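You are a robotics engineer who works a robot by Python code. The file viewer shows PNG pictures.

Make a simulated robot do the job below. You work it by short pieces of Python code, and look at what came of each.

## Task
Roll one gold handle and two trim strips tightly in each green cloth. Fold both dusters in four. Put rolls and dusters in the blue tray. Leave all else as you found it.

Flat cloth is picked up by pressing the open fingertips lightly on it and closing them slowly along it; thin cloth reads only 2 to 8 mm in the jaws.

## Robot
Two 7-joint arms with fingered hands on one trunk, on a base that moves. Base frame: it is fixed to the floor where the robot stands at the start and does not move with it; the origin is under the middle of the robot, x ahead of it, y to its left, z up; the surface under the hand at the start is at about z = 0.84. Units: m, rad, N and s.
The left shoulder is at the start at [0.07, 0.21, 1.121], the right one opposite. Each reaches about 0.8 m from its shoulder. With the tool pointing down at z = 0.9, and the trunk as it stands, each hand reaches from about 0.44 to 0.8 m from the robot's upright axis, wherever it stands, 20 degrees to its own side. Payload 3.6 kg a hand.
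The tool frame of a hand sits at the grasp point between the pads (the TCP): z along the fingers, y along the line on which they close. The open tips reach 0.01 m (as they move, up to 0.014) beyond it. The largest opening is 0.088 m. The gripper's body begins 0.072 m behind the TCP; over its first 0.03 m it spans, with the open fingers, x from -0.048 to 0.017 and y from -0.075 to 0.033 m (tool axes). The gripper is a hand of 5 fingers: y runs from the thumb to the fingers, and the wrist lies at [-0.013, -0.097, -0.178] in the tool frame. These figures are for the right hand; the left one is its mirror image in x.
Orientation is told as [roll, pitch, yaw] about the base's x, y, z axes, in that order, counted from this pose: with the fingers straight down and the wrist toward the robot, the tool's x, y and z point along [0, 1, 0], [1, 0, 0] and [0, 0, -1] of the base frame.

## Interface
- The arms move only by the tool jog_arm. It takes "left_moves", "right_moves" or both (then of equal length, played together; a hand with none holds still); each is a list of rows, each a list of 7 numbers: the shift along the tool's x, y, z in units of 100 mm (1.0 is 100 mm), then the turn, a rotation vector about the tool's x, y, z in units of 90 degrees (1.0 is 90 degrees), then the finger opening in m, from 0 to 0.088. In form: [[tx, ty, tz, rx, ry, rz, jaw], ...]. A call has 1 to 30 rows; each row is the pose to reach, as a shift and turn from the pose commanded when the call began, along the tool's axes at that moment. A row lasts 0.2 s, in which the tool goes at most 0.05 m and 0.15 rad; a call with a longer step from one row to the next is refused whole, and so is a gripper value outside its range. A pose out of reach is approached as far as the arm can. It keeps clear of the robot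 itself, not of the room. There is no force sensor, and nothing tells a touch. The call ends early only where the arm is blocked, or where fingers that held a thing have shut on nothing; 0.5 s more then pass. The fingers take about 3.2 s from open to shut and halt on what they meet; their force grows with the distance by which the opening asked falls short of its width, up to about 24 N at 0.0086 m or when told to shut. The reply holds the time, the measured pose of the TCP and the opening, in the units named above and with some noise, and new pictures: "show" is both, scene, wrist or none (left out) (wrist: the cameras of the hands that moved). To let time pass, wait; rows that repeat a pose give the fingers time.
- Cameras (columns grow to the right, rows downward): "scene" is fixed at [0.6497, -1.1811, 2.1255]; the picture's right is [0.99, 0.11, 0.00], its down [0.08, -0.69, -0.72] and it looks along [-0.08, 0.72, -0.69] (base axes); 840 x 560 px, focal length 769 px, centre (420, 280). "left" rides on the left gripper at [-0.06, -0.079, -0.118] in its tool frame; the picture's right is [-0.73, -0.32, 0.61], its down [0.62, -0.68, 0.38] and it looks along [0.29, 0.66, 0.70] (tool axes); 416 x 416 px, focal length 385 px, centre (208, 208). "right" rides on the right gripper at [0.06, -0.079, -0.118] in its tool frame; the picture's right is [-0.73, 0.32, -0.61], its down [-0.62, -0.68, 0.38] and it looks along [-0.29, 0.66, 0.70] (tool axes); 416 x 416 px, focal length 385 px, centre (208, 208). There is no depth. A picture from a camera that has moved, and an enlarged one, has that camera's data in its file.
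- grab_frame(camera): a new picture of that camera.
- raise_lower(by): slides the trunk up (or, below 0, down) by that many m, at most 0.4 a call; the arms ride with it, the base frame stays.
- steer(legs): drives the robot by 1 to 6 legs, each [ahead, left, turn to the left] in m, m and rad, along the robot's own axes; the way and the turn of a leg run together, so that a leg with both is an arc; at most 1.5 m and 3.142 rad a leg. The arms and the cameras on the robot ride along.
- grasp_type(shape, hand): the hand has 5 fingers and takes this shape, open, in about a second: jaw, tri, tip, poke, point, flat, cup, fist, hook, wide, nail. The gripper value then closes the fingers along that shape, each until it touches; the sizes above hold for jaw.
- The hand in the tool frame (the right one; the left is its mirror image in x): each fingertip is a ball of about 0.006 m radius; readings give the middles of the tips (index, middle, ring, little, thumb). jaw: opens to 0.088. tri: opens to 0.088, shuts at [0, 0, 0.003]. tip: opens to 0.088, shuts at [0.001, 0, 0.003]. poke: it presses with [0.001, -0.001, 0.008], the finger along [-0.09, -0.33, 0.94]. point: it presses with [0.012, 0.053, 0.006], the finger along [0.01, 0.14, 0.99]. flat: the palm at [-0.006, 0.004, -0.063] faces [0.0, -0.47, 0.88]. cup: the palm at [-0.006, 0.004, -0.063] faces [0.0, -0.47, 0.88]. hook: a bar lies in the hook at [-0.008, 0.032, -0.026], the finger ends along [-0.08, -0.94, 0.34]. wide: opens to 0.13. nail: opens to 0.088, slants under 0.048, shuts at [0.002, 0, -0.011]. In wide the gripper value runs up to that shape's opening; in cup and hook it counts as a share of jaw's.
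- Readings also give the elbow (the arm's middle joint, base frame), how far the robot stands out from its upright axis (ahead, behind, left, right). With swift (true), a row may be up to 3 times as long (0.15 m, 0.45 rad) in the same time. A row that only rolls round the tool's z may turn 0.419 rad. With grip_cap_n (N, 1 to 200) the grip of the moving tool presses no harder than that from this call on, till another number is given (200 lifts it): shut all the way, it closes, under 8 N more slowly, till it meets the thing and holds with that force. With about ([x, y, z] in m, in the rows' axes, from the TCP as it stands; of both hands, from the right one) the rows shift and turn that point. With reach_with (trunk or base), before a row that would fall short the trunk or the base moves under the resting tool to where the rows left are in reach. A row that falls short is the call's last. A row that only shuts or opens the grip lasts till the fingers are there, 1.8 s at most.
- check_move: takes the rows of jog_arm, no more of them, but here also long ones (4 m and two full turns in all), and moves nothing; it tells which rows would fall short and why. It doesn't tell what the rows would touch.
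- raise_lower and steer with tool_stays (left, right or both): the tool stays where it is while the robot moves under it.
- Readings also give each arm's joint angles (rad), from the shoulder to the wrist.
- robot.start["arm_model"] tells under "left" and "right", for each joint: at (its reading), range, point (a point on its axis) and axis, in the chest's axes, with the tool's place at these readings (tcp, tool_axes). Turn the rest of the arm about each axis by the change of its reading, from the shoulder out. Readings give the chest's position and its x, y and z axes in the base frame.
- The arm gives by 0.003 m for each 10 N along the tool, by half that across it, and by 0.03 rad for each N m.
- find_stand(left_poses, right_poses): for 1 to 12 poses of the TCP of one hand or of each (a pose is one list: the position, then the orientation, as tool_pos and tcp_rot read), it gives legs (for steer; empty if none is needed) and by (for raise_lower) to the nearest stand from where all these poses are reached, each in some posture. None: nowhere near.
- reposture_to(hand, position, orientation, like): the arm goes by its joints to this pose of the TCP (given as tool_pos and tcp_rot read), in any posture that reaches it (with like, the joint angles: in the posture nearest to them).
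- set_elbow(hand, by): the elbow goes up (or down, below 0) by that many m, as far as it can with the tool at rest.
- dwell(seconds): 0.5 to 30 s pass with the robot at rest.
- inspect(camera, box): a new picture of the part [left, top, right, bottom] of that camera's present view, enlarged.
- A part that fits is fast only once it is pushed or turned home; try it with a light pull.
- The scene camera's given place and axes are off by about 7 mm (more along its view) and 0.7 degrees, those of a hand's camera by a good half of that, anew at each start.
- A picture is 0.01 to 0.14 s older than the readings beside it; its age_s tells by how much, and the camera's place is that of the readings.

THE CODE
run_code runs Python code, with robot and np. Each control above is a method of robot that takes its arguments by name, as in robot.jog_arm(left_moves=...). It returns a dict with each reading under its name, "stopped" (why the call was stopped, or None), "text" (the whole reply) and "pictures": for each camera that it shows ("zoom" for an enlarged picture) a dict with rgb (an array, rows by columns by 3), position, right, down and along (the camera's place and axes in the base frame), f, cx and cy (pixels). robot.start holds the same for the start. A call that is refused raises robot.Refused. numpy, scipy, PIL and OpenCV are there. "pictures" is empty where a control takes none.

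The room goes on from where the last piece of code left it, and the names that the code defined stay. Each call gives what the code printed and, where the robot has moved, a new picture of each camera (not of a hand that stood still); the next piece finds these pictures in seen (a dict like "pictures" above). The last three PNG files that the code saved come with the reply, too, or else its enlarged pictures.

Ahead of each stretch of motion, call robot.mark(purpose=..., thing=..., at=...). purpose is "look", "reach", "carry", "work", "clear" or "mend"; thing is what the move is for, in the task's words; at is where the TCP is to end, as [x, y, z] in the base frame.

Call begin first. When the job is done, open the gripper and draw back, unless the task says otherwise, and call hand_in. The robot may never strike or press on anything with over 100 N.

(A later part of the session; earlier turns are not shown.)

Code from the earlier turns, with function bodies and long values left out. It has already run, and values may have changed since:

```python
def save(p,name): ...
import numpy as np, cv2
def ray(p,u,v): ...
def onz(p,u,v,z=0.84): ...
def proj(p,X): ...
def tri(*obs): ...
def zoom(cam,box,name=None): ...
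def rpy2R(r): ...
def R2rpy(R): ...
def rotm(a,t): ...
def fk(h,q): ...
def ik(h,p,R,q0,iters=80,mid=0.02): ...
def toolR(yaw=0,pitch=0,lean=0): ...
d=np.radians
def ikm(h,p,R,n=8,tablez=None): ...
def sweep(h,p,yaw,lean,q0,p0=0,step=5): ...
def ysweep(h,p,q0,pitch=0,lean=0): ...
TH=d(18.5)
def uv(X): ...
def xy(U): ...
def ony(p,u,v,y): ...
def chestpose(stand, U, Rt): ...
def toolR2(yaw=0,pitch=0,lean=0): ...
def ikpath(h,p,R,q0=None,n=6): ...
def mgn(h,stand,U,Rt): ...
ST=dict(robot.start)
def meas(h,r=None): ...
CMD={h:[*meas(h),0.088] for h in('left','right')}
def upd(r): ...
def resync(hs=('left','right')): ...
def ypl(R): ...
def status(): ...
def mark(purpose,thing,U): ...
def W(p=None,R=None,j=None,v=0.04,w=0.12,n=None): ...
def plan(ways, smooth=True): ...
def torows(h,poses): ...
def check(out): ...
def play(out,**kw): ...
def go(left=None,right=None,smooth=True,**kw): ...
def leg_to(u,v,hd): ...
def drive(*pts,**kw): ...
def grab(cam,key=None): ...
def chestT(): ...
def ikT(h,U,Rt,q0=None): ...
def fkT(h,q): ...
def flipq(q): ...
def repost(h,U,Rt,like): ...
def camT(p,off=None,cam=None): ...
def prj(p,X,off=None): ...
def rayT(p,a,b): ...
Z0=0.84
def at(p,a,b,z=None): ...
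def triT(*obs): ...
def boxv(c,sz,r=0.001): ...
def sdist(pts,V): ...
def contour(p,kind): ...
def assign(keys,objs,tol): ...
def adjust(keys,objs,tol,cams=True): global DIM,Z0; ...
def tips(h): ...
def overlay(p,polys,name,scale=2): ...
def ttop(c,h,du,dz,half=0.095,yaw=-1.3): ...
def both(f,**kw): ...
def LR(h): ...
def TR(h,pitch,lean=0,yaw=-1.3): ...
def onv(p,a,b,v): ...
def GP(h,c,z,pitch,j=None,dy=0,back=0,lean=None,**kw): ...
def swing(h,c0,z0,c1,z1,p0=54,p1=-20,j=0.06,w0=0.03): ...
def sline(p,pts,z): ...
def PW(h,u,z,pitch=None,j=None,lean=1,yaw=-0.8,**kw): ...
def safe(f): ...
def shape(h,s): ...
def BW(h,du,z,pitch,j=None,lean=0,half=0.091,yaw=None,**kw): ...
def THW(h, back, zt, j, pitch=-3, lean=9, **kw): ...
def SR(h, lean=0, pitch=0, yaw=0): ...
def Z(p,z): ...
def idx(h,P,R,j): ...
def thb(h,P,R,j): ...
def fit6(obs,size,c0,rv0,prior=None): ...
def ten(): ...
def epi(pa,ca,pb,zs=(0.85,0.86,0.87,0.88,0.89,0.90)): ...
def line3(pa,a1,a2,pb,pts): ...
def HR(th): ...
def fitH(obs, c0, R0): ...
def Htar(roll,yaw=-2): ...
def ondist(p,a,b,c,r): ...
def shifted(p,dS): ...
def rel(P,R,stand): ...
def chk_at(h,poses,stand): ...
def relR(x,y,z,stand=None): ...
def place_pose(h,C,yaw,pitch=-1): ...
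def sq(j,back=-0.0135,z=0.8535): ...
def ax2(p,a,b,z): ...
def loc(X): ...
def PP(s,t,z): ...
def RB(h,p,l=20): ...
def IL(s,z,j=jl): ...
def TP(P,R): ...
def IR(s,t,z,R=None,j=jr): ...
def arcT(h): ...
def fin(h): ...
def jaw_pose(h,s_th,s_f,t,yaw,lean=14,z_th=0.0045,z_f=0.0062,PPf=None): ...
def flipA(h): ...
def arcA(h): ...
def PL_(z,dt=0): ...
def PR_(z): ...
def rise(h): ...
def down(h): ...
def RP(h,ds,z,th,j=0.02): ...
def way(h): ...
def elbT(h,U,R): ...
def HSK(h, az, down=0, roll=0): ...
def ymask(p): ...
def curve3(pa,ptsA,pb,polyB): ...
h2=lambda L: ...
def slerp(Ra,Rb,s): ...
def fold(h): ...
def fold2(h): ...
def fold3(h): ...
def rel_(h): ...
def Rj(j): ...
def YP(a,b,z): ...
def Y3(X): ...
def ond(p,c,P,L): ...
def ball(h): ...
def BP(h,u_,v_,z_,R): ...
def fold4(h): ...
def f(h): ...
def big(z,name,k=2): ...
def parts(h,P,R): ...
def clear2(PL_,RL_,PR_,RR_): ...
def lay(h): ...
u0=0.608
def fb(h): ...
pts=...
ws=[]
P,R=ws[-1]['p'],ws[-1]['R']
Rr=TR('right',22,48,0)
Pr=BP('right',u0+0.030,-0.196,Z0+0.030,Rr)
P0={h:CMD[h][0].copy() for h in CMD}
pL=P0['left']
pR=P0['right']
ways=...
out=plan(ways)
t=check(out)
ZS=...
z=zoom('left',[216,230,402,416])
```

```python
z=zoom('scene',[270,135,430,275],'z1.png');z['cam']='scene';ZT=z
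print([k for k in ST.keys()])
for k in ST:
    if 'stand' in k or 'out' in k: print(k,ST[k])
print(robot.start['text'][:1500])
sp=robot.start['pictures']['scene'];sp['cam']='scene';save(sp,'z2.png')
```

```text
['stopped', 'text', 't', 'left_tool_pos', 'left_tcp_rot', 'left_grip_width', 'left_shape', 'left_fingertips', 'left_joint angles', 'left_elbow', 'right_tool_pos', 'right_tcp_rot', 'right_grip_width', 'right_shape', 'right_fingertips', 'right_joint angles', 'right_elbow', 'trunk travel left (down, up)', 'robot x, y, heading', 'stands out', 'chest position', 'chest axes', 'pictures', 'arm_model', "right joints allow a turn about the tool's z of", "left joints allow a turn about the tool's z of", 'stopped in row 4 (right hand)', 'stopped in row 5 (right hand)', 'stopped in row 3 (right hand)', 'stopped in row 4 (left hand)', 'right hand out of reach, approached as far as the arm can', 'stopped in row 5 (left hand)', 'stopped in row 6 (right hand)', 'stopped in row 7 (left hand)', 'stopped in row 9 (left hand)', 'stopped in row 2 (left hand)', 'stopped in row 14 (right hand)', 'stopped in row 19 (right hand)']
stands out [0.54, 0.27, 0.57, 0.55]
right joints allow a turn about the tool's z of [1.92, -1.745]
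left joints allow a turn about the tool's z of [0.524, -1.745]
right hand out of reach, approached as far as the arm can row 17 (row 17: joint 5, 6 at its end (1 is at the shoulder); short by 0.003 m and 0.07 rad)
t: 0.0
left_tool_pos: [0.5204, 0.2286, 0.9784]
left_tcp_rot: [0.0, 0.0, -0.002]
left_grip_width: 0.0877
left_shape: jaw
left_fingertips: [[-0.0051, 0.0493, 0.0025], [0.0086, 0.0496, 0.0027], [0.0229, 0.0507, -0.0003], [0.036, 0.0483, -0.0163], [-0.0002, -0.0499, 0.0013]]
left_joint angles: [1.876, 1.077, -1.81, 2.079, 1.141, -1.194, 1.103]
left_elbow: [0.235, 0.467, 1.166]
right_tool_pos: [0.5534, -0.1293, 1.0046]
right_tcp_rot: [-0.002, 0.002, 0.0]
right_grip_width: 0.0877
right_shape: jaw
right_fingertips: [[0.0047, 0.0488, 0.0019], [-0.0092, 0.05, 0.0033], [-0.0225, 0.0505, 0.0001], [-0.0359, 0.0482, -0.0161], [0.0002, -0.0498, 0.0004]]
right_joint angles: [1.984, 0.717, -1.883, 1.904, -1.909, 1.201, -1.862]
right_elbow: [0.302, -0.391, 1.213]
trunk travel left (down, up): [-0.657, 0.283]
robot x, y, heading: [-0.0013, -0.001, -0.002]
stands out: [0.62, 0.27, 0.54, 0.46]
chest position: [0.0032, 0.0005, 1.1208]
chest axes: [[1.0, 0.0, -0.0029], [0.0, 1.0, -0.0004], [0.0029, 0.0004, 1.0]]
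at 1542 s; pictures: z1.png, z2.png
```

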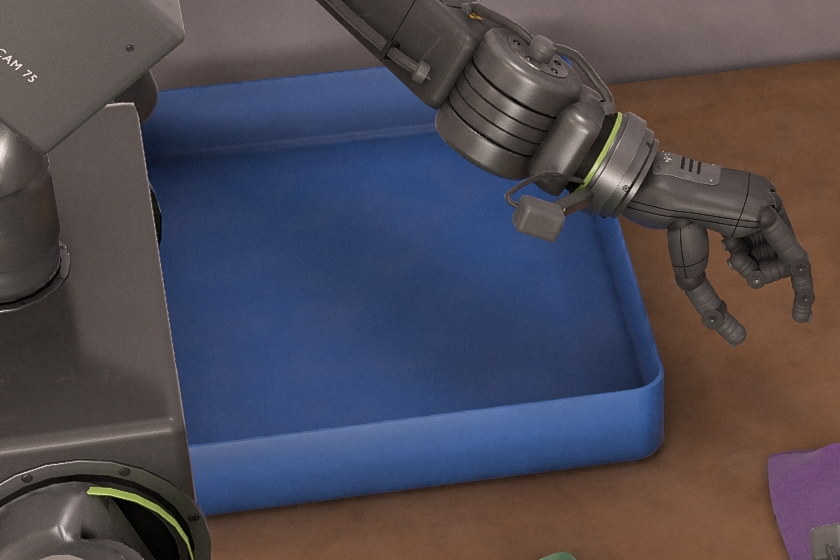

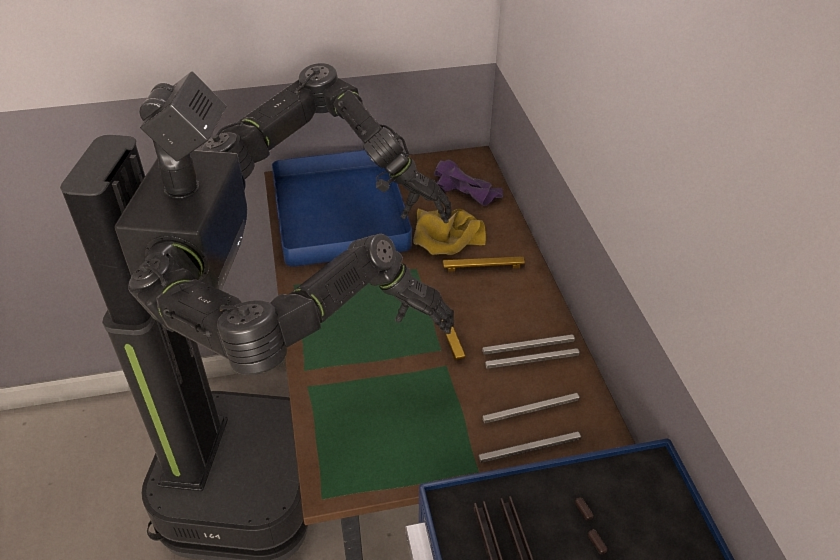

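```python
from PIL import Image
im=Image.fromarray(sp['rgb']).crop((255,135,425,280)).resize((170*5,145*5),Image.LANCZOS);im.save('z1.png')
print('base front edge',at(ZT,220,514,Z0).round(4),at(ZT,630,461,Z0).round(4))
b=at(ZT,420,487,Z0);print('rim height',onv(ZT,420,416,b[1]).round(4),onv(ZT,420,416,b[1]-0.004).round(4))
for zr in (0.90,):
    print('rim front',at(ZT,200,445,zr).round(4),at(ZT,630,390,zr).round(4))
    print('rim right',at(ZT,662,368,zr).round(4),at(ZT,622,225,zr).round(4))
    print('rim back',at(ZT,165,90,zr).round(4),at(ZT,380,69,zr).round(4))
print('floor back',at(ZT,170,163,Z0+0.004).round(4),at(ZT,430,133,Z0+0.004).round(4))
```

```text
base front edge [0.2609 0.109  0.8389] [0.5202 0.1028 0.8389]
rim height [0.3898 0.107  0.8972] [0.3894 0.103  0.9007]
rim front [0.2548 0.1058 0.9   ] [0.5205 0.1003 0.9   ]
rim right [0.5443 0.1167 0.9   ] [0.5491 0.2655 0.9   ]
rim back [0.2697 0.4838 0.9   ] [0.4192 0.4772 0.9   ]
floor back [0.2659 0.4774 0.8429] [0.4508 0.4738 0.8429]
at 1542 s; pictures: z1.png
```

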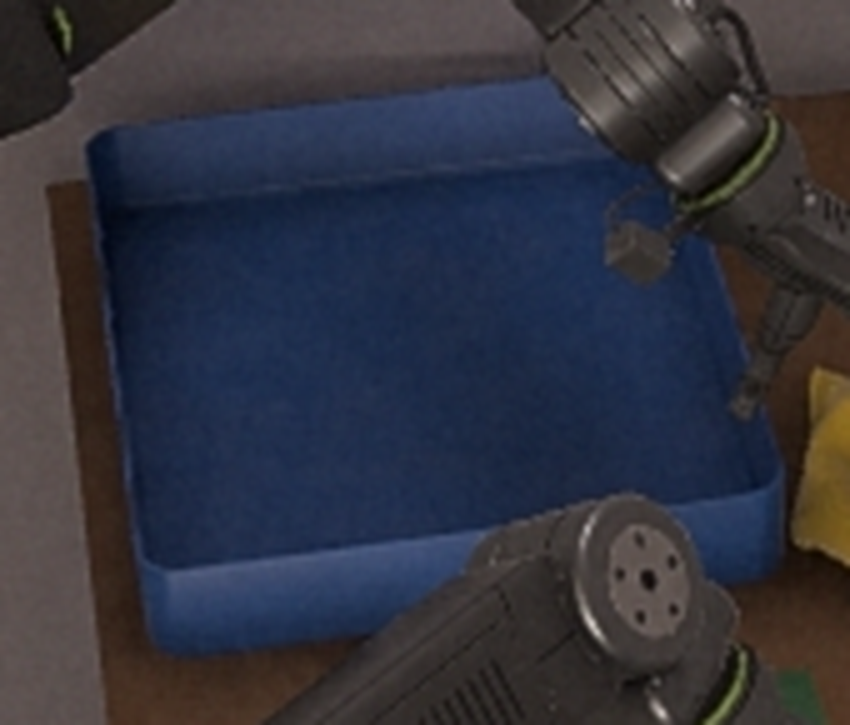

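```python
f=lambda c:(255+c[0]/5,135+c[1]/5)
for c in ((88,160),(110,350),(138,540)): print('near rim',at(sp,*f(c),0.899).round(4))
for c in ((783,470),(745,350)): print('far rim',at(sp,*f(c),0.899).round(4))
print('table edge',at(sp,*f((48,186))).round(3),at(sp,*f((105,700))).round(3))
# robot base outline from the start picture (z~0.25 top?) only for scale
print(robot.start['stands out'])
```

```text
near rim [0.2289 0.4482 0.899 ]
near rim [0.2261 0.278  0.899 ]
near rim [0.2265 0.1255 0.899 ]
far rim [0.5456 0.1097 0.899 ]
far rim [0.5466 0.2078 0.899 ]
table edge [0.204 0.514 0.839] [0.199 0.08  0.839]
[0.62, 0.27, 0.54, 0.46]
at 1542 s; pictures: none, as the robot has not moved
```

```python
def unrel(P,stand):
    x,y,hd=ST['robot x, y, heading'];c=uv([x,y,0]);c[2]=0;a=hd-TH-d(stand[2]);M=rotm([0,0,1],a)
    return M.T@(np.array(P)-c)+[stand[0],stand[1],0]
def seqik(h,poses,stand,q0,dz=0):
    q=np.array(q0);res=[]
    for P,R in poses:
        Pp,Rp=rel(np.array(P)-[0,0,dz],R,stand);q,e,mg,_=ikT(h,Pp,Rp,q)
        res.append((e,mg,unrel(fkT(h,q)[2][3],stand)+[0,0,dz],q))
    return res
cur=(0.117,-0.093,-0.2)
QS={}
for h in('left','right'):
  for u_ in (0.625,0.72):
    for ln in (-12,0,12):
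        r=seqik(h,[((u_,-0.063,0.95),SR(h,ln)),((u_,-0.063,0.849),SR(h,ln)),((u_,-0.063,1.03),SR(h,ln))],cur,ST[h+'_joint angles'])
        QS[h,u_,ln]=r[-1][3]
        print(h,u_,ln,[(round(a[0],3),round(a[1],2)) for a in r],r[1][2].round(2))
```

```text
left 0.625 -12 [(np.float64(0.0), np.float64(0.55)), (np.float64(0.0), np.float64(0.65)), (np.float64(0.0), np.float64(0.35))] [0.45 0.28 1.07]
left 0.625 0 [(np.float64(0.0), np.float64(0.4)), (np.float64(0.0), np.float64(0.5)), (np.float64(0.0), np.float64(0.25))] [0.46 0.26 1.07]
left 0.625 12 [(np.float64(0.0), np.float64(0.24)), (np.float64(0.0), np.float64(0.33)), (np.float64(0.0), np.float64(0.13))] [0.47 0.24 1.07]
left 0.72 -12 [(np.float64(0.0), np.float64(0.43)), (np.float64(0.0), np.float64(0.53)), (np.float64(0.0), np.float64(0.26))] [0.47 0.22 1.06]
left 0.72 0 [(np.float64(0.0), np.float64(0.23)), (np.float64(0.0), np.float64(0.32)), (np.float64(0.0), np.float64(0.11))] [0.48 0.18 1.07]
left 0.72 12 [(np.float64(0.013), np.float64(0.02)), (np.float64(0.0), np.float64(0.04)), (np.float64(0.059), np.float64(0.02))] [0.49 0.11 1.07]
right 0.625 -12 [(np.float64(0.0), np.float64(0.55)), (np.float64(0.0), np.float64(0.66)), (np.float64(0.0), np.float64(0.37))] [ 0.47 -0.42  1.07]
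right 0.625 0 [(np.float64(0.0), np.float64(0.39)), (np.float64(0.0), np.float64(0.52)), (np.float64(0.0), np.float64(0.27))] [ 0.48 -0.4   1.07]
right 0.625 12 [(np.float64(0.0), np.float64(0.22)), (np.float64(0.0), np.float64(0.34)), (np.float64(0.0), np.float64(0.15))] [ 0.48 -0.38  1.06]
right 0.72 -12 [(np.float64(0.0), np.float64(0.43)), (np.float64(0.0), np.float64(0.55)), (np.float64(0.0), np.float64(0.28))] [ 0.48 -0.36  1.06]
right 0.72 0 [(np.float64(0.0), np.float64(0.21)), (np.float64(0.0), np.float64(0.32)), (np.float64(0.0), np.float64(0.12))] [ 0.49 -0.32  1.06]
right 0.72 12 [(np.float64(0.029), np.float64(0.02)), (np.float64(0.01), np.float64(0.06)), (np.float64(0.067), np.float64(0.02))] [ 0.49 -0.26  1.06]
at 1542 s; pictures: none, as the robot has not moved
```

```python
def tray_poses(h,far,vc,sg,uc):
    # sg=-1: drag toward -u ; uc = centre of the duster
    v_=vc+(0.0475 if h==far else -0.0475);ln=-3 if h==far else -14
    inward=(h=='left') if sg<0 else (h=='right')
    P=[]
    for du,h_,tl in ((-0.06,0.24,0),(-0.06,0.15,5),(0.0,0.09,20),(0.052,0.03,33)):
        R=SR(h,ln,-tl*1.2 if inward else tl*0.8,90);P.append(((uc+sg*du,v_,0.843+h_),R))
    return P
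res=[]
for vc in (0.39,0.195):
 for sg,uc in ((-1,0.46),(1,0.31)):
  for far in ('left','right'):
    for hd in (50,65,80):
      for ur,vr in ((0.10,-0.20),(0.10,-0.12),(0.10,-0.04),(0.0,-0.12),(0.0,-0.04)):
        st=(ur,vr,hd);m=9;ev=-9;ez=9;er=0
        for h in('left','right'):
            r=seqik(h,tray_poses(h,far,vc,sg,uc),st,QS[h,0.72 if h==far else 0.625,0 if h==far else -12])
            m=min(m,min(a[1] for a in r));er=max(er,max(a[0] for a in r));ev=max(ev,max(a[2][1] for a in r));ez=min(ez,min(a[2][2] for a in r))
        if er<0.002: res.append((round(m,2),vc,sg,far,st,round(ev,2),round(ez,2)))
res.sort(reverse=True)
for vc in (0.39,0.195):
  for sg in (-1,1):
    for r in [r for r in res if r[1]==vc and r[2]==sg][:5]: print(r)
```

```text
(np.float64(0.06), 0.39, 1, 'left', (0.1, -0.04, 65), np.float64(0.42), np.float64(0.98))
(np.float64(0.11), 0.195, 1, 'left', (0.1, -0.12, 65), np.float64(0.33), np.float64(0.99))
(np.float64(0.1), 0.195, 1, 'left', (0.1, -0.2, 65), np.float64(0.25), np.float64(0.98))
(np.float64(0.07), 0.195, 1, 'left', (0.1, -0.12, 50), np.float64(0.37), np.float64(0.98))
(np.float64(0.07), 0.195, 1, 'left', (0.1, -0.2, 80), np.float64(0.2), np.float64(0.98))
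(np.float64(0.03), 0.195, 1, 'right', (0.1, -0.2, 80), np.float64(0.2), np.float64(0.99))
at 1542 s; pictures: none, as the robot has not moved
```

```python
def tray_poses(h,far,vc,uc,tin=36,tout=22,phi=88.5,lnf=-3,lnn=-14):
    M=rotm([0,0,1],d(phi-90));ln=lnf if h==far else lnn
    inward=(h=='right');P=[]
    for du,h_,s in ((-0.06,0.24,0),(-0.06,0.15,0.15),(0.0,0.09,0.6),(0.052,0.03,1)):
        R=SR(h,ln,-tin*s if inward else tout*s,phi);P.append((np.array([uc,vc,0.843+h_])+M@[du,0.0475 if h==far else -0.0475,0],R))
    return P
res=[]
for vc in (0.39,0.195):
    for hd in (60,70,80,90):
      for ur in (0.10,0.13):
       for dv in (0.36,0.42,0.48):
        for dz in (0,0.1):
          vr=vc-dv
          if vr>-0.03: continue
          st=(ur,round(vr,3),hd);ms={};ev=-9;ez=9;er=0
          for h in('left','right'):
            r=seqik(h,tray_poses(h,'left',vc,0.31),st,QS[h,0.72 if h=='left' else 0.625,0 if h=='left' else -12],dz)
            ms[h]=[round(float(a[1]),2) for a in r];er=max(er,max(a[0] for a in r));ev=max(ev,max(a[2][1] for a in r));ez=min(ez,min(a[2][2] for a in r))
          if er<0.002: res.append((min(min(ms['left']),min(ms['right'])),vc,st,dz,round(float(ev),2),round(float(ez),2),ms))
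res.sort(key=lambda r:-r[0])
for vc in (0.39,0.195):
    for r in [r for r in res if r[1]==vc][:7]: print(r)
```

```text
(0.17, 0.39, (0.13, -0.09, 70), 0, 0.35, 0.98, {'left': [0.32, 0.43, 0.37, 0.29], 'right': [0.29, 0.47, 0.41, 0.17]})
(0.12, 0.39, (0.13, -0.09, 70), 0.1, 0.35, 1.04, {'left': [0.47, 0.54, 0.45, 0.37], 'right': [0.42, 0.57, 0.45, 0.12]})
(0.11, 0.39, (0.1, -0.09, 70), 0, 0.35, 0.99, {'left': [0.34, 0.43, 0.36, 0.26], 'right': [0.27, 0.45, 0.35, 0.11]})
(0.11, 0.39, (0.13, -0.09, 80), 0, 0.32, 0.97, {'left': [0.31, 0.41, 0.34, 0.11], 'right': [0.3, 0.51, 0.47, 0.22]})
(0.1, 0.39, (0.13, -0.09, 60), 0, 0.38, 0.98, {'left': [0.3, 0.41, 0.37, 0.31], 'right': [0.26, 0.43, 0.35, 0.1]})
(0.05, 0.39, (0.1, -0.09, 70), 0.1, 0.35, 1.05, {'left': [0.48, 0.54, 0.45, 0.25], 'right': [0.39, 0.54, 0.39, 0.05]})
(0.04, 0.39, (0.13, -0.09, 60), 0.1, 0.38, 1.05, {'left': [0.47, 0.54, 0.46, 0.39], 'right': [0.38, 0.51, 0.37, 0.04]})
(0.24, 0.195, (0.13, -0.165, 60), 0, 0.31, 0.97, {'left': [0.35, 0.27, 0.39, 0.34], 'right': [0.34, 0.33, 0.45, 0.24]})
(0.24, 0.195, (0.13, -0.225, 70), 0, 0.22, 0.97, {'left': [0.38, 0.47, 0.4, 0.33], 'right': [0.32, 0.42, 0.49, 0.24]})
(0.24, 0.195, (0.13, -0.225, 80), 0, 0.18, 0.97, {'left': [0.39, 0.47, 0.4, 0.24], 'right': [0.32, 0.27, 0.38, 0.26]})
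(0.21, 0.195, (0.13, -0.165, 60), 0.1, 0.31, 1.04, {'left': [0.24, 0.26, 0.41, 0.36], 'right': [0.33, 0.35, 0.55, 0.21]})
(0.21, 0.195, (0.13, -0.225, 70), 0.1, 0.22, 1.04, {'left': [0.52, 0.56, 0.46, 0.38], 'right': [0.41, 0.43, 0.54, 0.21]})
(0.19, 0.195, (0.1, -0.165, 70), 0, 0.27, 0.99, {'left': [0.45, 0.5, 0.43, 0.34], 'right': [0.29, 0.19, 0.35, 0.22]})
(0.19, 0.195, (0.13, -0.165, 70), 0, 0.28, 0.98, {'left': [0.43, 0.42, 0.43, 0.35], 'right': [0.29, 0.19, 0.3, 0.28]})
at 1542 s; pictures: none, as the robot has not moved
```

```python
MU={'left':(0.719,-0.0655),'right':(0.625,-0.0605)};LN={'left':-4,'right':-14}
RS={h:SR(h,LN[h],0,-3) for h in MU}
R0={h:CMD[h][1].copy() for h in CMD}
ways={'left':[W((0.68,0.02,0.94),slerp(R0['left'],RS['left'],0.55),0.045),W(BP('left',*MU['left'],0.90,RS['left']),RS['left'],0.056),W(BP('left',*MU['left'],0.862,RS['left']),v=0.02)],
      'right':[W((0.61,-0.15,0.94),slerp(R0['right'],RS['right'],0.55),0.045),W(BP('right',*MU['right'],0.90,RS['right']),RS['right'],0.056),W(BP('right',*MU['right'],0.862,RS['right']),v=0.02)]}
out=plan(ways);t=check(out);print(t[:500],len(out['left']))
for a,b in list(zip(out['left'],out['right']))[::2]: print(clear2(a[0],a[1],b[0],b[1])[:2])
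if t.startswith('every row'):
    mark('reach','purple duster',out['left'][-1][0])
    safe(lambda:play(out));status()
    z=zoom('scene',[410,200,590,360],'z1.png');z['cam']='scene';ZS=z
    pl=grab('left');pr=grab('right');print(tips('left')[[0,4]],tips('right')[[0,4]])
```

```text
every row is in reach
left fingertips at the last pose, as now bent (base frame): [[0.708, 0.146, 0.861], [0.705, 0.171, 0.904], [0.717, 0.177, 0.912], [0.726, 0.18, 0.918], [0.696, 0.187, 0.862]]
right fingertips at the last pose, as now bent (base frame): [[0.607, 0.161, 0.86], [0.609, 0.138, 0.904], [0.621, 0.138, 0.914], [0.63, 0.139, 0.922], [0.617, 0.121, 0.862]] 17
[(0.309, 'tcp', 'tcp'), (0.344, 'cam', 'tcp')]
[(0.271, 'tcp', 'tcp'), (0.317, 'cam', 'tcp')]
[(0.234, 'tcp', 'tcp'), (0.288, 'palm', 'tcp')]
[(0.2, 'tcp', 'tcp'), (0.252, 'palm', 'tcp')]
[(0.163, 'tcp', 'tcp'), (0.212, 'tcp', 'palm')]
[(0.124, 'tcp', 'tcp'), (0.172, 'tcp', 'palm')]
[(0.098, 'tcp', 'tcp'), (0.136, 'palm', 'palm')]
[(0.094, 'tcp', 'tcp'), (0.111, 'cam', 'palm')]
[(0.094, 'tcp', 'tcp'), (0.107, 'cam', 'palm')]
t 1546.3 stopped None stand [ 0.117 -0.093] -0.2 chest z 1.1202
  left [ 0.7182 -0.0657  0.864 ] [-93.1   0.1   3.9] w 0.0558 err mm [-0.7 -0.2  0. ] 0.2 q [ 1.54  0.35 -1.8   1.07  2.23 -0.95 -1.17] elb [0.49 0.2  1.11]
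  right [ 0.6234 -0.0595  0.864 ] [ 86.9   0.1 -13.8] w 0.0561 err mm [-1.1  1.   0.1] 0.2 q [ 1.7   0.43 -1.98  1.74  1.54 -0.52 -0.26] elb [ 0.48 -0.41  1.14]
[[ 0.7168 -0.0997  0.8604]
 [ 0.7197 -0.0321  0.862 ]] [[ 0.6263 -0.0255  0.8604]
 [ 0.6217 -0.0941  0.8624]]
at 1546 s; pictures: scene, right, left, z1.png
```

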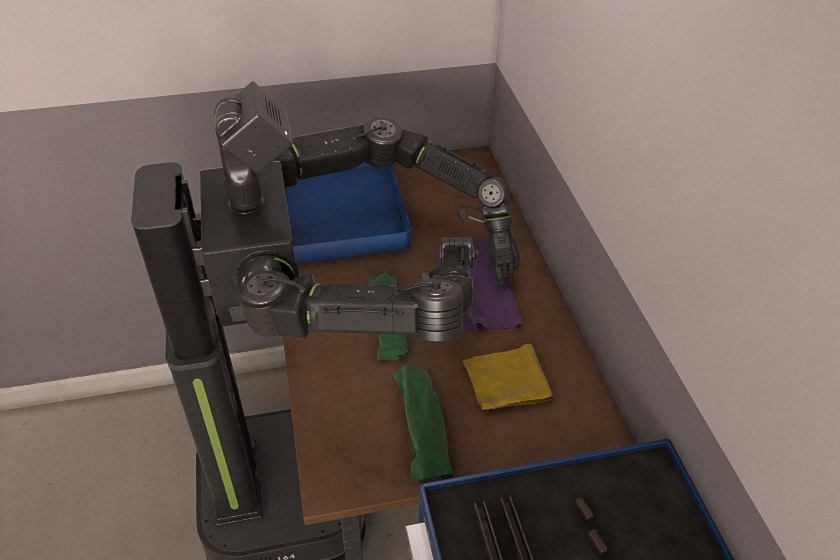

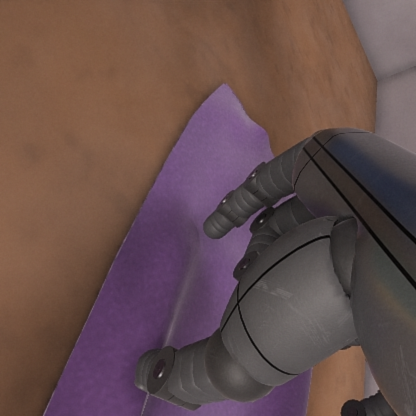

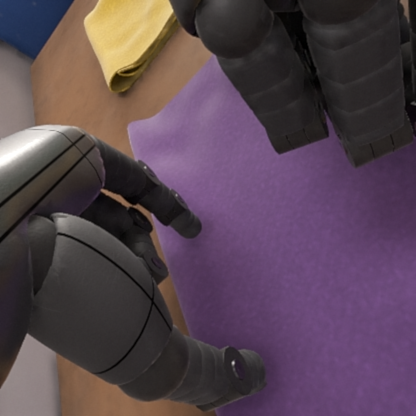

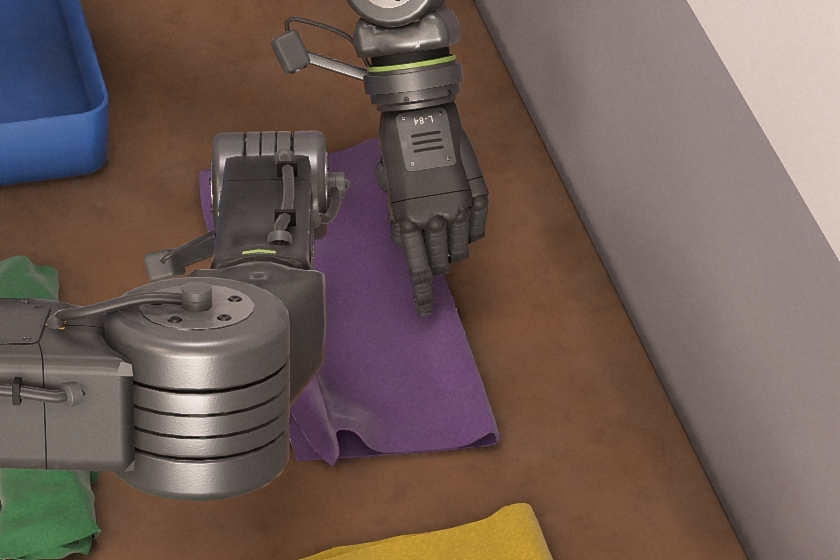

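```python
MU={'left':(0.721,-0.0655),'right':(0.629,-0.0612)}
RS={h:SR(h,LN[h],-1.5,-3) for h in MU}
mark('work','purple duster',BP('left',*MU['left'],0.847,RS['left']))
f=lambda h:[W(BP(h,*MU[h],0.8476,RS[h]),RS[h],0.056,v=0.006),W(n=1),W(BP(h,*MU[h],0.847,RS[h]),j=0.014,n=12),W(BP(h,*MU[h],0.848,RS[h]),j=0.0,n=3),W(n=1)]
safe(lambda:both(f,smooth=False,grip_cap_n=10));status()
z=zoom('scene',[410,200,590,360],'z1.png');z['cam']='scene';ZS=z
pl=grab('left');pr=grab('right');print(tips('left')[[0,4]],tips('right')[[0,4]])
```

```text
t 1554.9 stopped None stand [ 0.117 -0.092] -0.2 chest z 1.1202
  left [ 0.7201 -0.0658  0.8507] [-93.1  -1.6   4. ] w 0.0077 err mm [-0.7 -0.4  0.7] 0.1 q [ 1.5   0.35 -1.77  1.04  2.24 -0.94 -1.22] elb [0.49 0.19 1.09]
  right [ 0.6275 -0.0598  0.8513] [ 87.4  -1.4 -13.9] w 0.0109 err mm [-1.   1.4  1.4] 0.1 q [ 1.65  0.44 -1.97  1.71  1.55 -0.49 -0.32] elb [ 0.48 -0.41  1.13]
[[ 0.718  -0.0727  0.8481]
 [ 0.72   -0.0597  0.8497]] [[ 0.6271 -0.0531  0.8488]
 [ 0.6265 -0.0659  0.8494]]
at 1555 s; pictures: scene, right, left, z1.png
```

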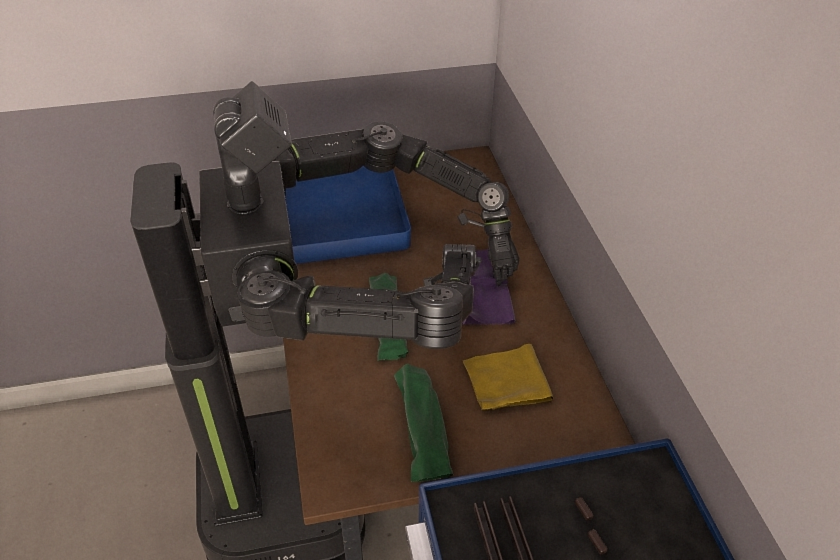

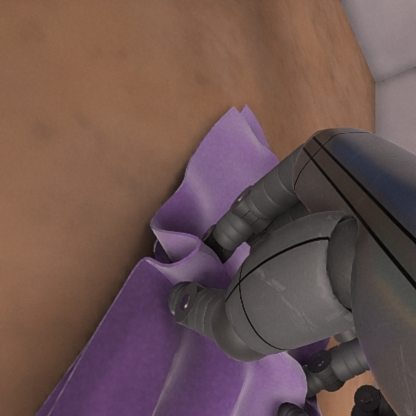

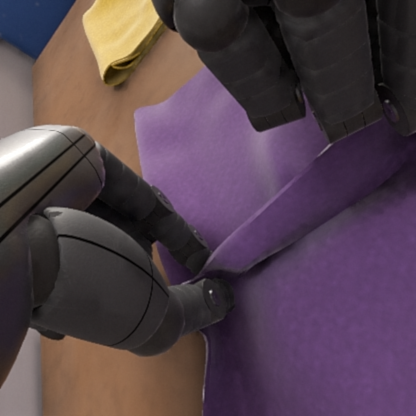

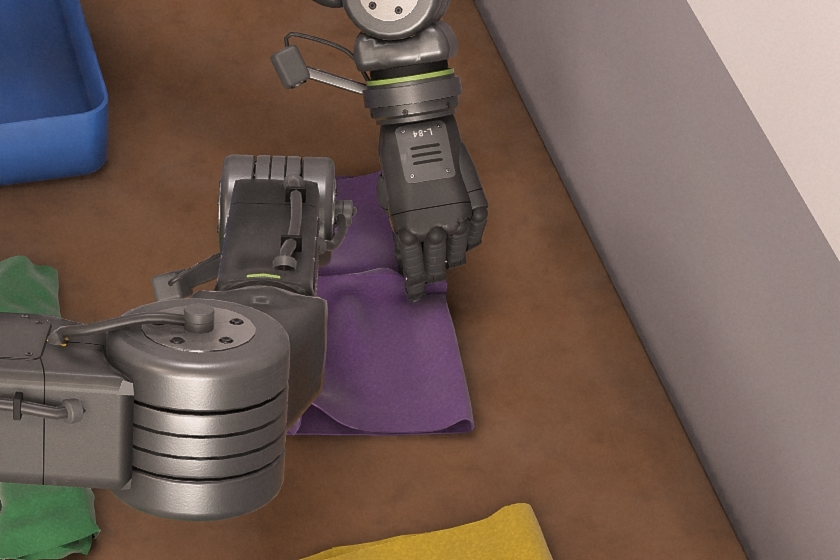

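```python
z=zoom('right',[110,190,290,370]);z['cam']='right';big(z,'z1.png');ZR=z
z=zoom('left',[140,150,340,350]);z['cam']='left';big(z,'z2.png');ZL=z
z=zoom('scene',[455,245,535,330],'z3.png');z['cam']='scene';ZS2=z
```

```text
at 1555 s; pictures: z1.png, z2.png, z3.png
```

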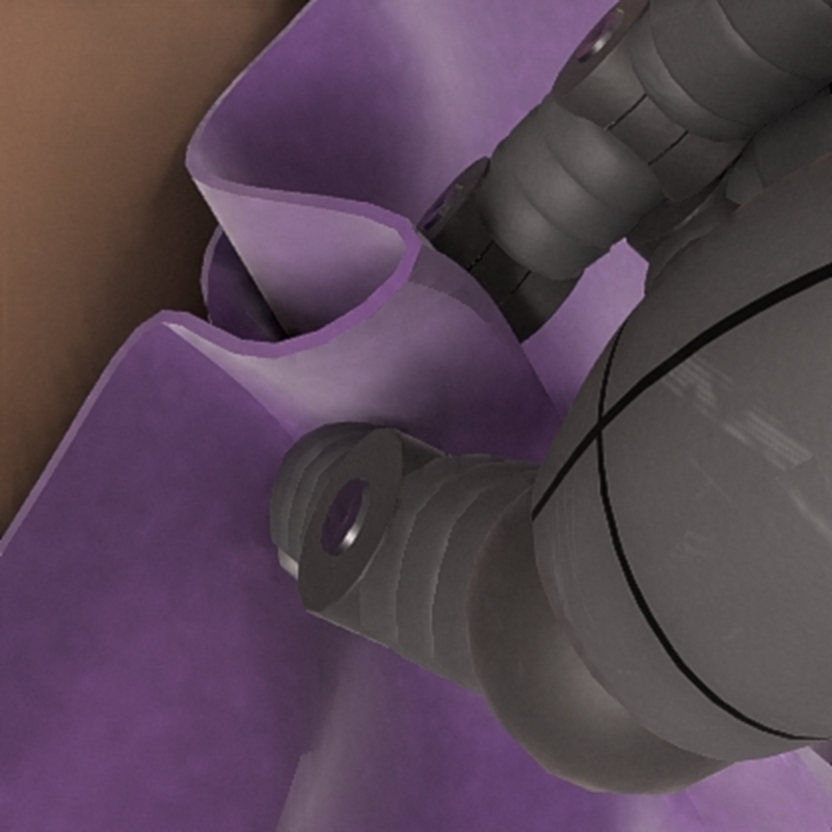

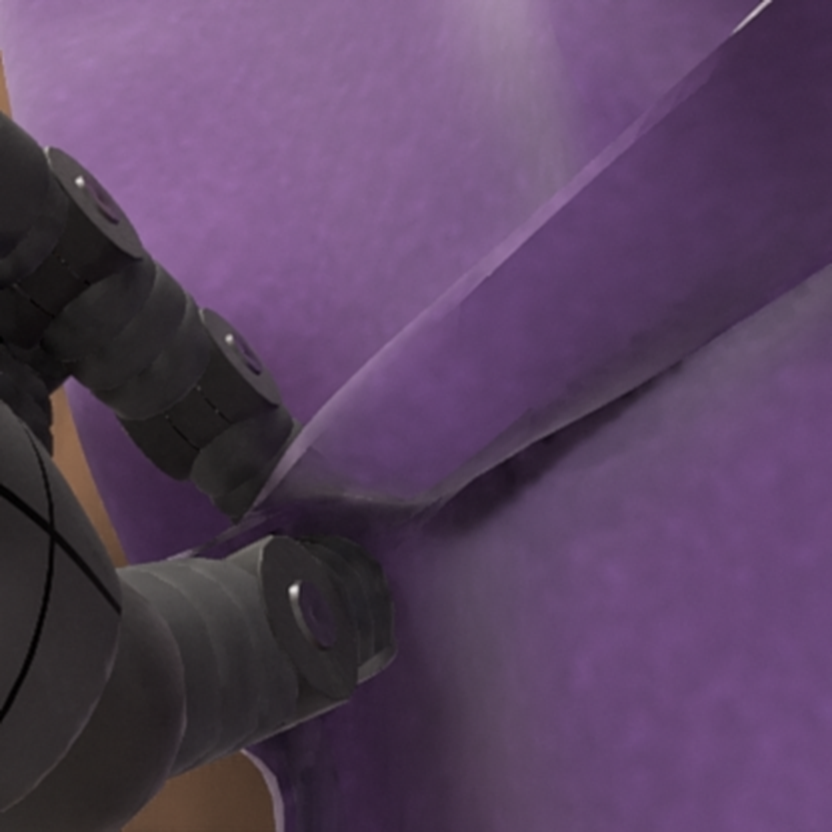

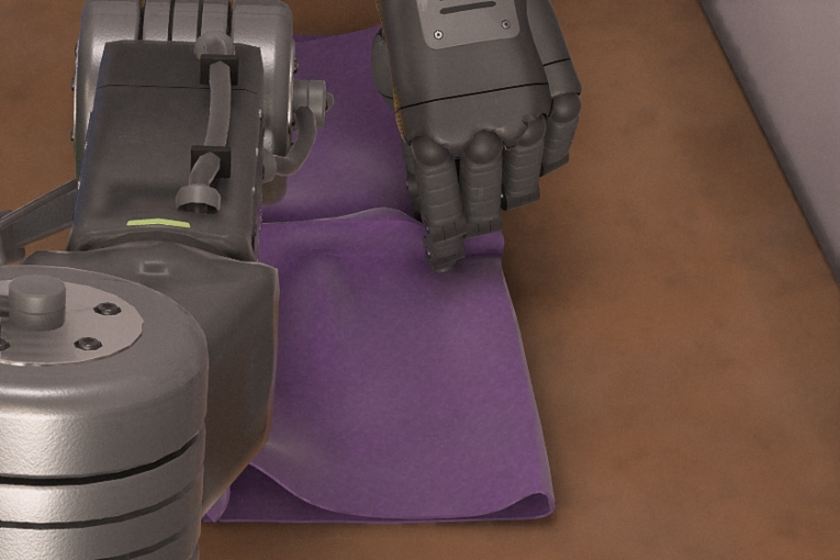

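```python
for h in CMD: CMD[h][2]=0.0
P0={h:CMD[h][0].copy() for h in CMD}
mark('work','purple duster',P0['left']+[0,0,0.075])
safe(lambda:both(lambda h:[W(P0[h]+[0,0,0.025],v=0.008),W(P0[h]+[0,0,0.075],v=0.013)],grip_cap_n=10));status()
z=zoom('scene',[410,200,590,360],'z1.png');z['cam']='scene';ZS=z
pl=grab('left');pr=grab('right')
```

```text
t 1557.3 stopped None stand [ 0.117 -0.093] -0.2 chest z 1.1212
  left [ 0.7204 -0.0658  0.9246] [-93.1  -1.6   4. ] w 0.0077 err mm [-0.5 -0.3 -0.4] 0.1 q [ 1.63  0.38 -1.76  1.1   2.26 -1.02 -1.13] elb [0.48 0.2  1.14]
  right [ 0.6284 -0.0605  0.9246] [ 87.4  -1.3 -13.9] w 0.0109 err mm [-0.1  0.7 -0.3] 0.2 q [ 1.77  0.47 -1.89  1.76  1.69 -0.61 -0.35] elb [ 0.47 -0.42  1.17]
at 1557 s; pictures: scene, right, left, z1.png
```

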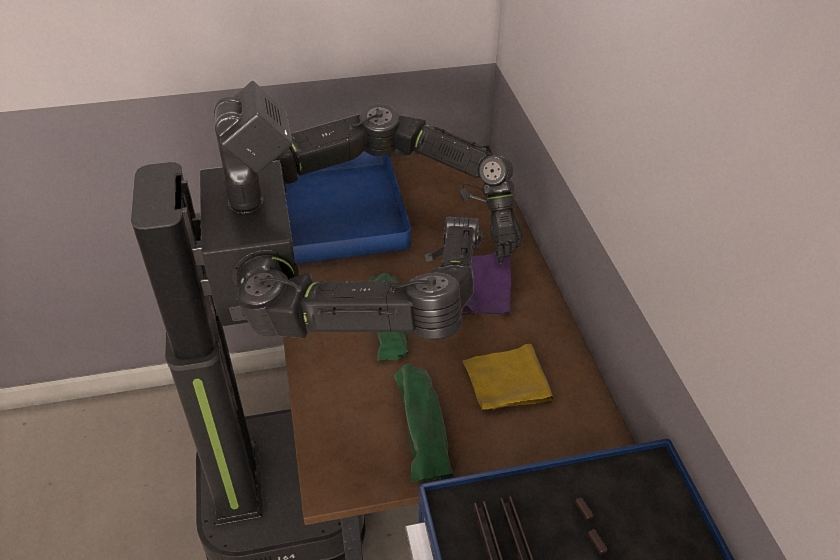

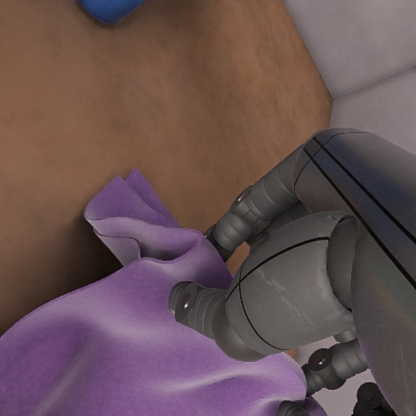

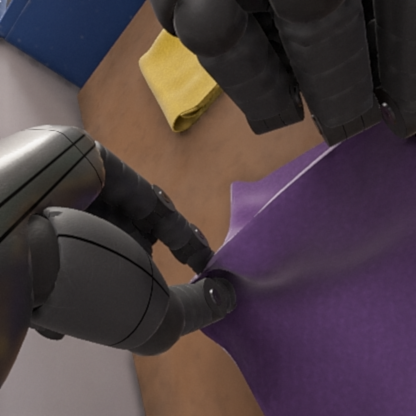

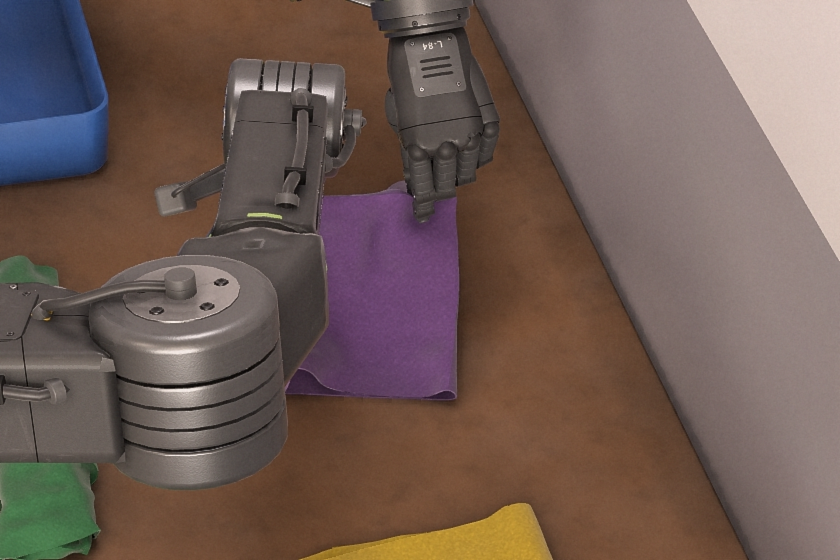

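```python
mark('work','purple duster',P0['left']+[-0.07,0,0.235])
out=plan({h:[W(P0[h]+[0,0,0.15],v=0.016),W(P0[h]+[-0.025,0,0.205],v=0.018),W(P0[h]+[-0.07,0,0.232],v=0.016)] for h in CMD})
t=check(out);print(t[:200])
if t.startswith('every row'):
    safe(lambda:play(out,grip_cap_n=10));status()
    z=zoom('scene',[410,180,590,340],'z1.png');z['cam']='scene';ZS=z
    pl=grab('left');pr=grab('right')
```

```text
every row is in reach
left fingertips at the last pose, as now bent (base frame): [[0.637, 0.137, 1.079], [0.64, 0.149, 1.131], [0.652, 0.154, 1.138], [0.661, 0.157, 1.143], [0.634, 0.149, 1.081]]
rig
t 1560.6 stopped None stand [ 0.117 -0.093] -0.2 chest z 1.1216
  left [ 0.6502 -0.0657  1.082 ] [-93.1  -1.5   4.1] w 0.0077 err mm [-0.7 -0.3  0. ] 0.1 q [ 1.95  0.52 -1.7   1.43  2.3  -1.13 -0.82] elb [0.45 0.25 1.22]
  right [ 0.5575 -0.0601  1.0821] [ 87.4  -1.3 -14. ] w 0.0109 err mm [-1.   1.1  0.2] 0.1 q [ 2.08  0.55 -1.71  1.95  1.9  -0.84 -0.2 ] elb [ 0.43 -0.44  1.25]
at 1561 s; pictures: scene, right, left, z1.png
```

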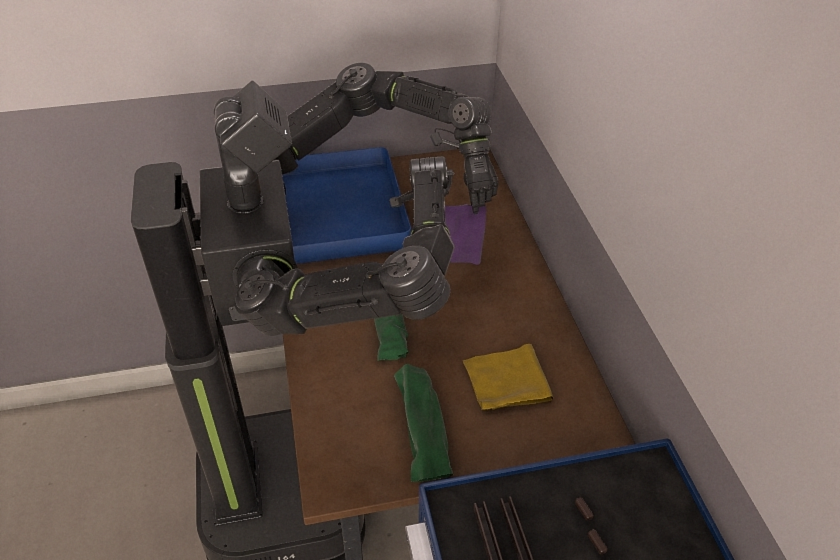

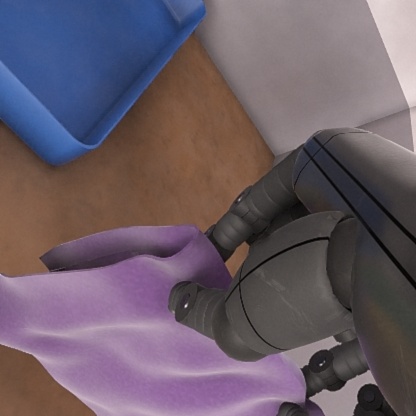

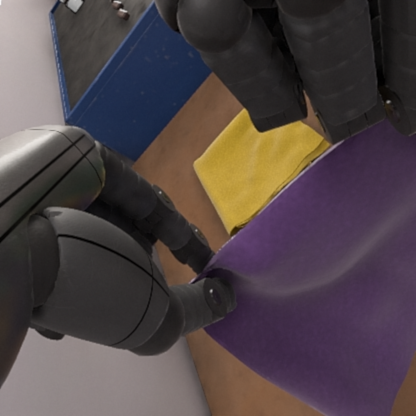

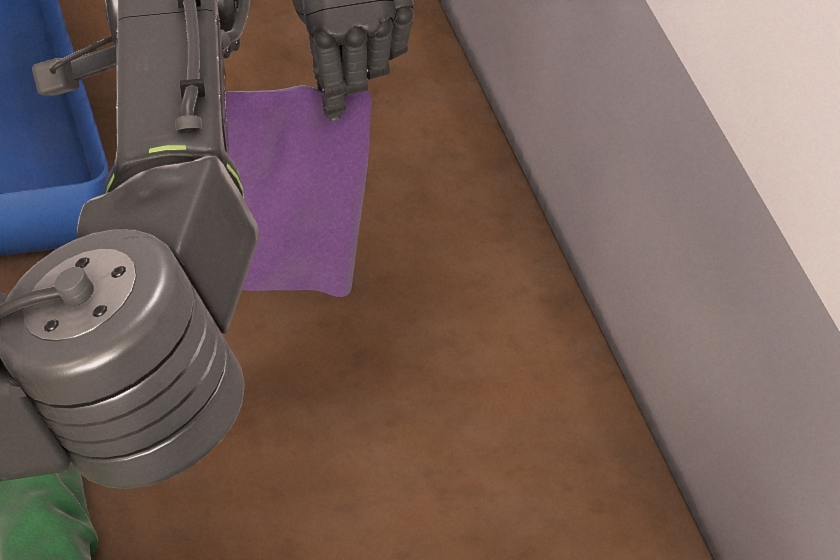

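```python
z=zoom('scene',[110,150,350,560],'z1.png');z['cam']='scene';ZC=z
z=zoom('right',[0,190,226,416]);z['cam']='right';big(z,'z2.png');ZR=z
print(ZC['rgb'].shape, at(sp,420,153).round(3),at(sp,488,146).round(3))
```

```text
(560, 840, 3) [0.657 0.512 0.839] [0.863 0.504 0.839]
at 1561 s; pictures: z1.png, z2.png
```

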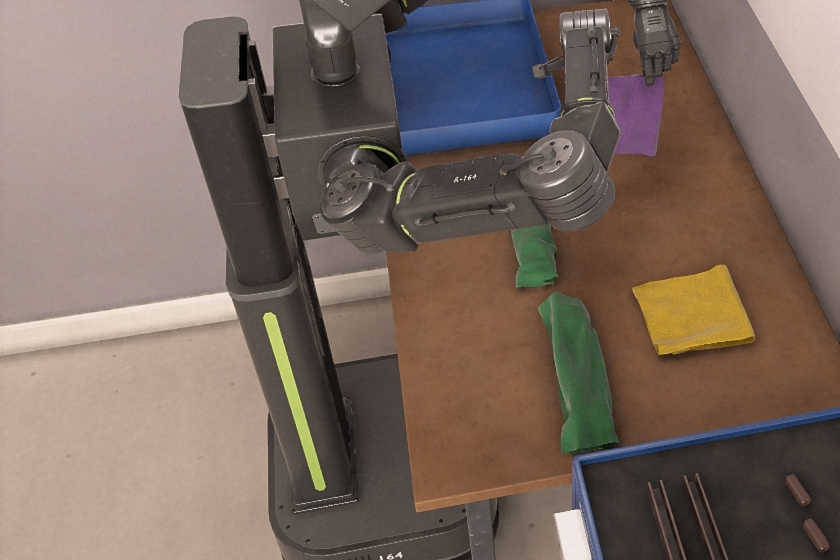

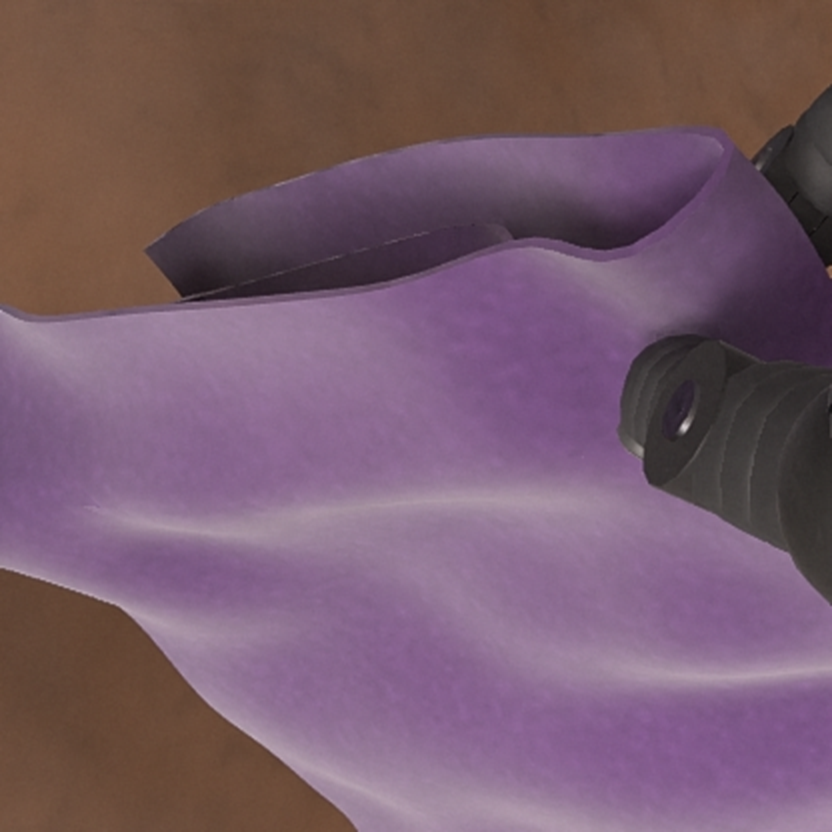

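```python
c=onv(ZC,213,62,-0.093);print('top centre',c.round(3))
for p in ((186,22),(243,17),(246,100),(181,104)): print(at(ZC,*p,c[2]).round(3))
for v_ in (-0.19,-0.2,-0.21): print(v_,'collar',onv(ZC,297,288,v_).round(3),onv(ZC,230,295,v_).round(3),'foot',onv(ZC,357,498,v_).round(3),onv(ZC,294,512,v_).round(3))
print('table edge',at(ZC,388,255).round(3),at(ZC,414,503).round(3))
```

```text
top centre [ 0.01  -0.093  1.246]
[-0.03   0.012  1.246]
[0.05  0.007 1.246]
[ 0.055 -0.187  1.246]
[-0.029 -0.177  1.246]
-0.19 collar [ 0.054 -0.19   0.865] [-0.047 -0.19   0.874] foot [ 0.057 -0.19   0.213] [-0.068 -0.19   0.206]
-0.2 collar [ 0.055 -0.2    0.876] [-0.045 -0.2    0.885] foot [ 0.059 -0.2    0.23 ] [-0.066 -0.2    0.223]
-0.21 collar [ 0.057 -0.21   0.887] [-0.042 -0.21   0.896] foot [ 0.06  -0.21   0.247] [-0.063 -0.21   0.24 ]
table edge [ 0.199 -0.127  0.839] [ 0.191 -0.584  0.839]
at 1561 s; pictures: none, as the robot has not moved
```

```python
SP=np.linalg.norm((CMD['left'][0]-CMD['right'][0])[:2]);print(SP)
def purple_poses(h,vc=0.378,u_s=0.262,tin=36,tout=22,phi=88.5):
    M=rotm([0,0,1],d(phi-90));ln={'left':-6,'right':-14}[h];P=[]
    for du,h_,s in ((0.0,0.235,0),(0.0,0.155,0.05),(0.022,0.131,0.2),(0.052,0.112,0.4),(0.088,0.078,0.65),(0.114,0.048,0.88),(0.126,0.032,1)):
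        R=SR(h,ln,-1.5-tin*s if h=='right' else -1.5+tout*s,phi);P.append((np.array([u_s,vc,0.843+h_])+M@[du,SP/2*(1 if h=='left' else -1),0],R))
    return P
for st in ((0.095,-0.10,60),(0.095,-0.10,68),(0.09,-0.10,76),(0.095,-0.07,60),(0.095,-0.07,68),(0.09,-0.07,76),(0.11,-0.08,55)):
    s=str(st)
    for h in('left','right'):
        r=seqik(h,purple_poses(h),st,ST[h+'_joint angles']);s+=f"\n   {h} e {max(a[0] for a in r):.3f} m {[round(float(a[1]),2) for a in r]} elb {r[0][2].round(2)} {r[-1][2].round(2)} q {r[-1][3].round(2)}"
    print(s)
```

```text
0.09244529086073902
(0.095, -0.1, 60)
   left e 0.000 m [0.4, 0.49, 0.47, 0.42, 0.38, 0.34, 0.31] elb [-0.12  0.35  1.21] [0.08 0.35 1.12] q [ 1.59  0.18 -1.78  1.1   1.62 -1.1  -0.16]
   right e 0.024 m [0.26, 0.39, 0.37, 0.31, 0.18, 0.04, 0.02] elb [0.53 0.07 1.19] [0.54 0.03 1.01] q [ 1.13  0.46 -1.26  1.01  2.51 -1.39 -1.93]
(0.095, -0.1, 68)
   left e 0.000 m [0.41, 0.5, 0.48, 0.43, 0.38, 0.32, 0.29] elb [-0.12  0.34  1.21] [0.09 0.31 1.11] q [ 1.56 -0.09 -1.75  0.83  1.67 -1.13 -0.32]
   right e 0.002 m [0.29, 0.43, 0.42, 0.36, 0.24, 0.1, 0.02] elb [0.55 0.08 1.19] [0.56 0.03 1.  ] q [ 1.    0.7  -1.12  1.21  2.47 -1.39 -1.88]
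(0.09, -0.1, 76)
   left e 0.050 m [0.39, 0.5, 0.47, 0.41, 0.32, 0.1, 0.02] elb [-0.11  0.31  1.21] [0.11 0.25 1.1 ] q [ 1.48 -0.38 -1.59  0.34  1.6  -1.2  -0.59]
   right e 0.000 m [0.31, 0.45, 0.45, 0.39, 0.26, 0.13, 0.04] elb [0.56 0.09 1.19] [0.57 0.03 0.99] q [ 0.83  0.9  -0.94  1.36  2.47 -1.37 -1.86]
(0.095, -0.07, 60)
   left e 0.000 m [0.41, 0.5, 0.48, 0.43, 0.39, 0.35, 0.32] elb [-0.13  0.38  1.21] [0.07 0.38 1.13] q [ 1.61  0.19 -1.79  1.23  1.58 -1.09 -0.03]
   right e 0.005 m [0.3, 0.42, 0.41, 0.35, 0.22, 0.08, 0.02] elb [0.54 0.08 1.19] [0.56 0.03 1.  ] q [ 1.07  0.57 -1.22  1.2   2.48 -1.39 -1.89]
(0.095, -0.07, 68)
   left e 0.000 m [0.43, 0.52, 0.5, 0.44, 0.39, 0.34, 0.31] elb [-0.12  0.36  1.22] [0.08 0.34 1.12] q [ 1.58 -0.05 -1.77  1.01  1.63 -1.11 -0.17]
   right e 0.000 m [0.32, 0.46, 0.46, 0.39, 0.27, 0.13, 0.05] elb [0.56 0.09 1.19] [0.57 0.03 0.99] q [ 0.92  0.79 -1.06  1.37  2.45 -1.37 -1.84]
(0.09, -0.07, 76)
   left e 0.000 m [0.43, 0.53, 0.5, 0.44, 0.36, 0.18, 0.06] elb [-0.12  0.34  1.22] [0.1  0.29 1.11] q [ 1.53 -0.35 -1.72  0.64  1.66 -1.15 -0.38]
   right e 0.000 m [0.33, 0.45, 0.48, 0.42, 0.29, 0.16, 0.07] elb [0.57 0.1  1.19] [0.58 0.03 0.99] q [ 0.72  0.98 -0.86  1.49  2.46 -1.34 -1.84]
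(0.11, -0.08, 55)
   left e 0.000 m [0.37, 0.47, 0.45, 0.41, 0.38, 0.34, 0.33] elb [-0.12  0.38  1.2 ] [0.07 0.39 1.13] q [ 1.62  0.39 -1.8   1.39  1.54 -1.09  0.02]
   right e 0.013 m [0.28, 0.4, 0.39, 0.32, 0.2, 0.06, 0.02] elb [0.54 0.07 1.19] [0.55 0.03 1.  ] q [ 1.12  0.39 -1.28  1.06  2.48 -1.39 -1.9 ]
at 1561 s; pictures: none, as the robot has not moved
```

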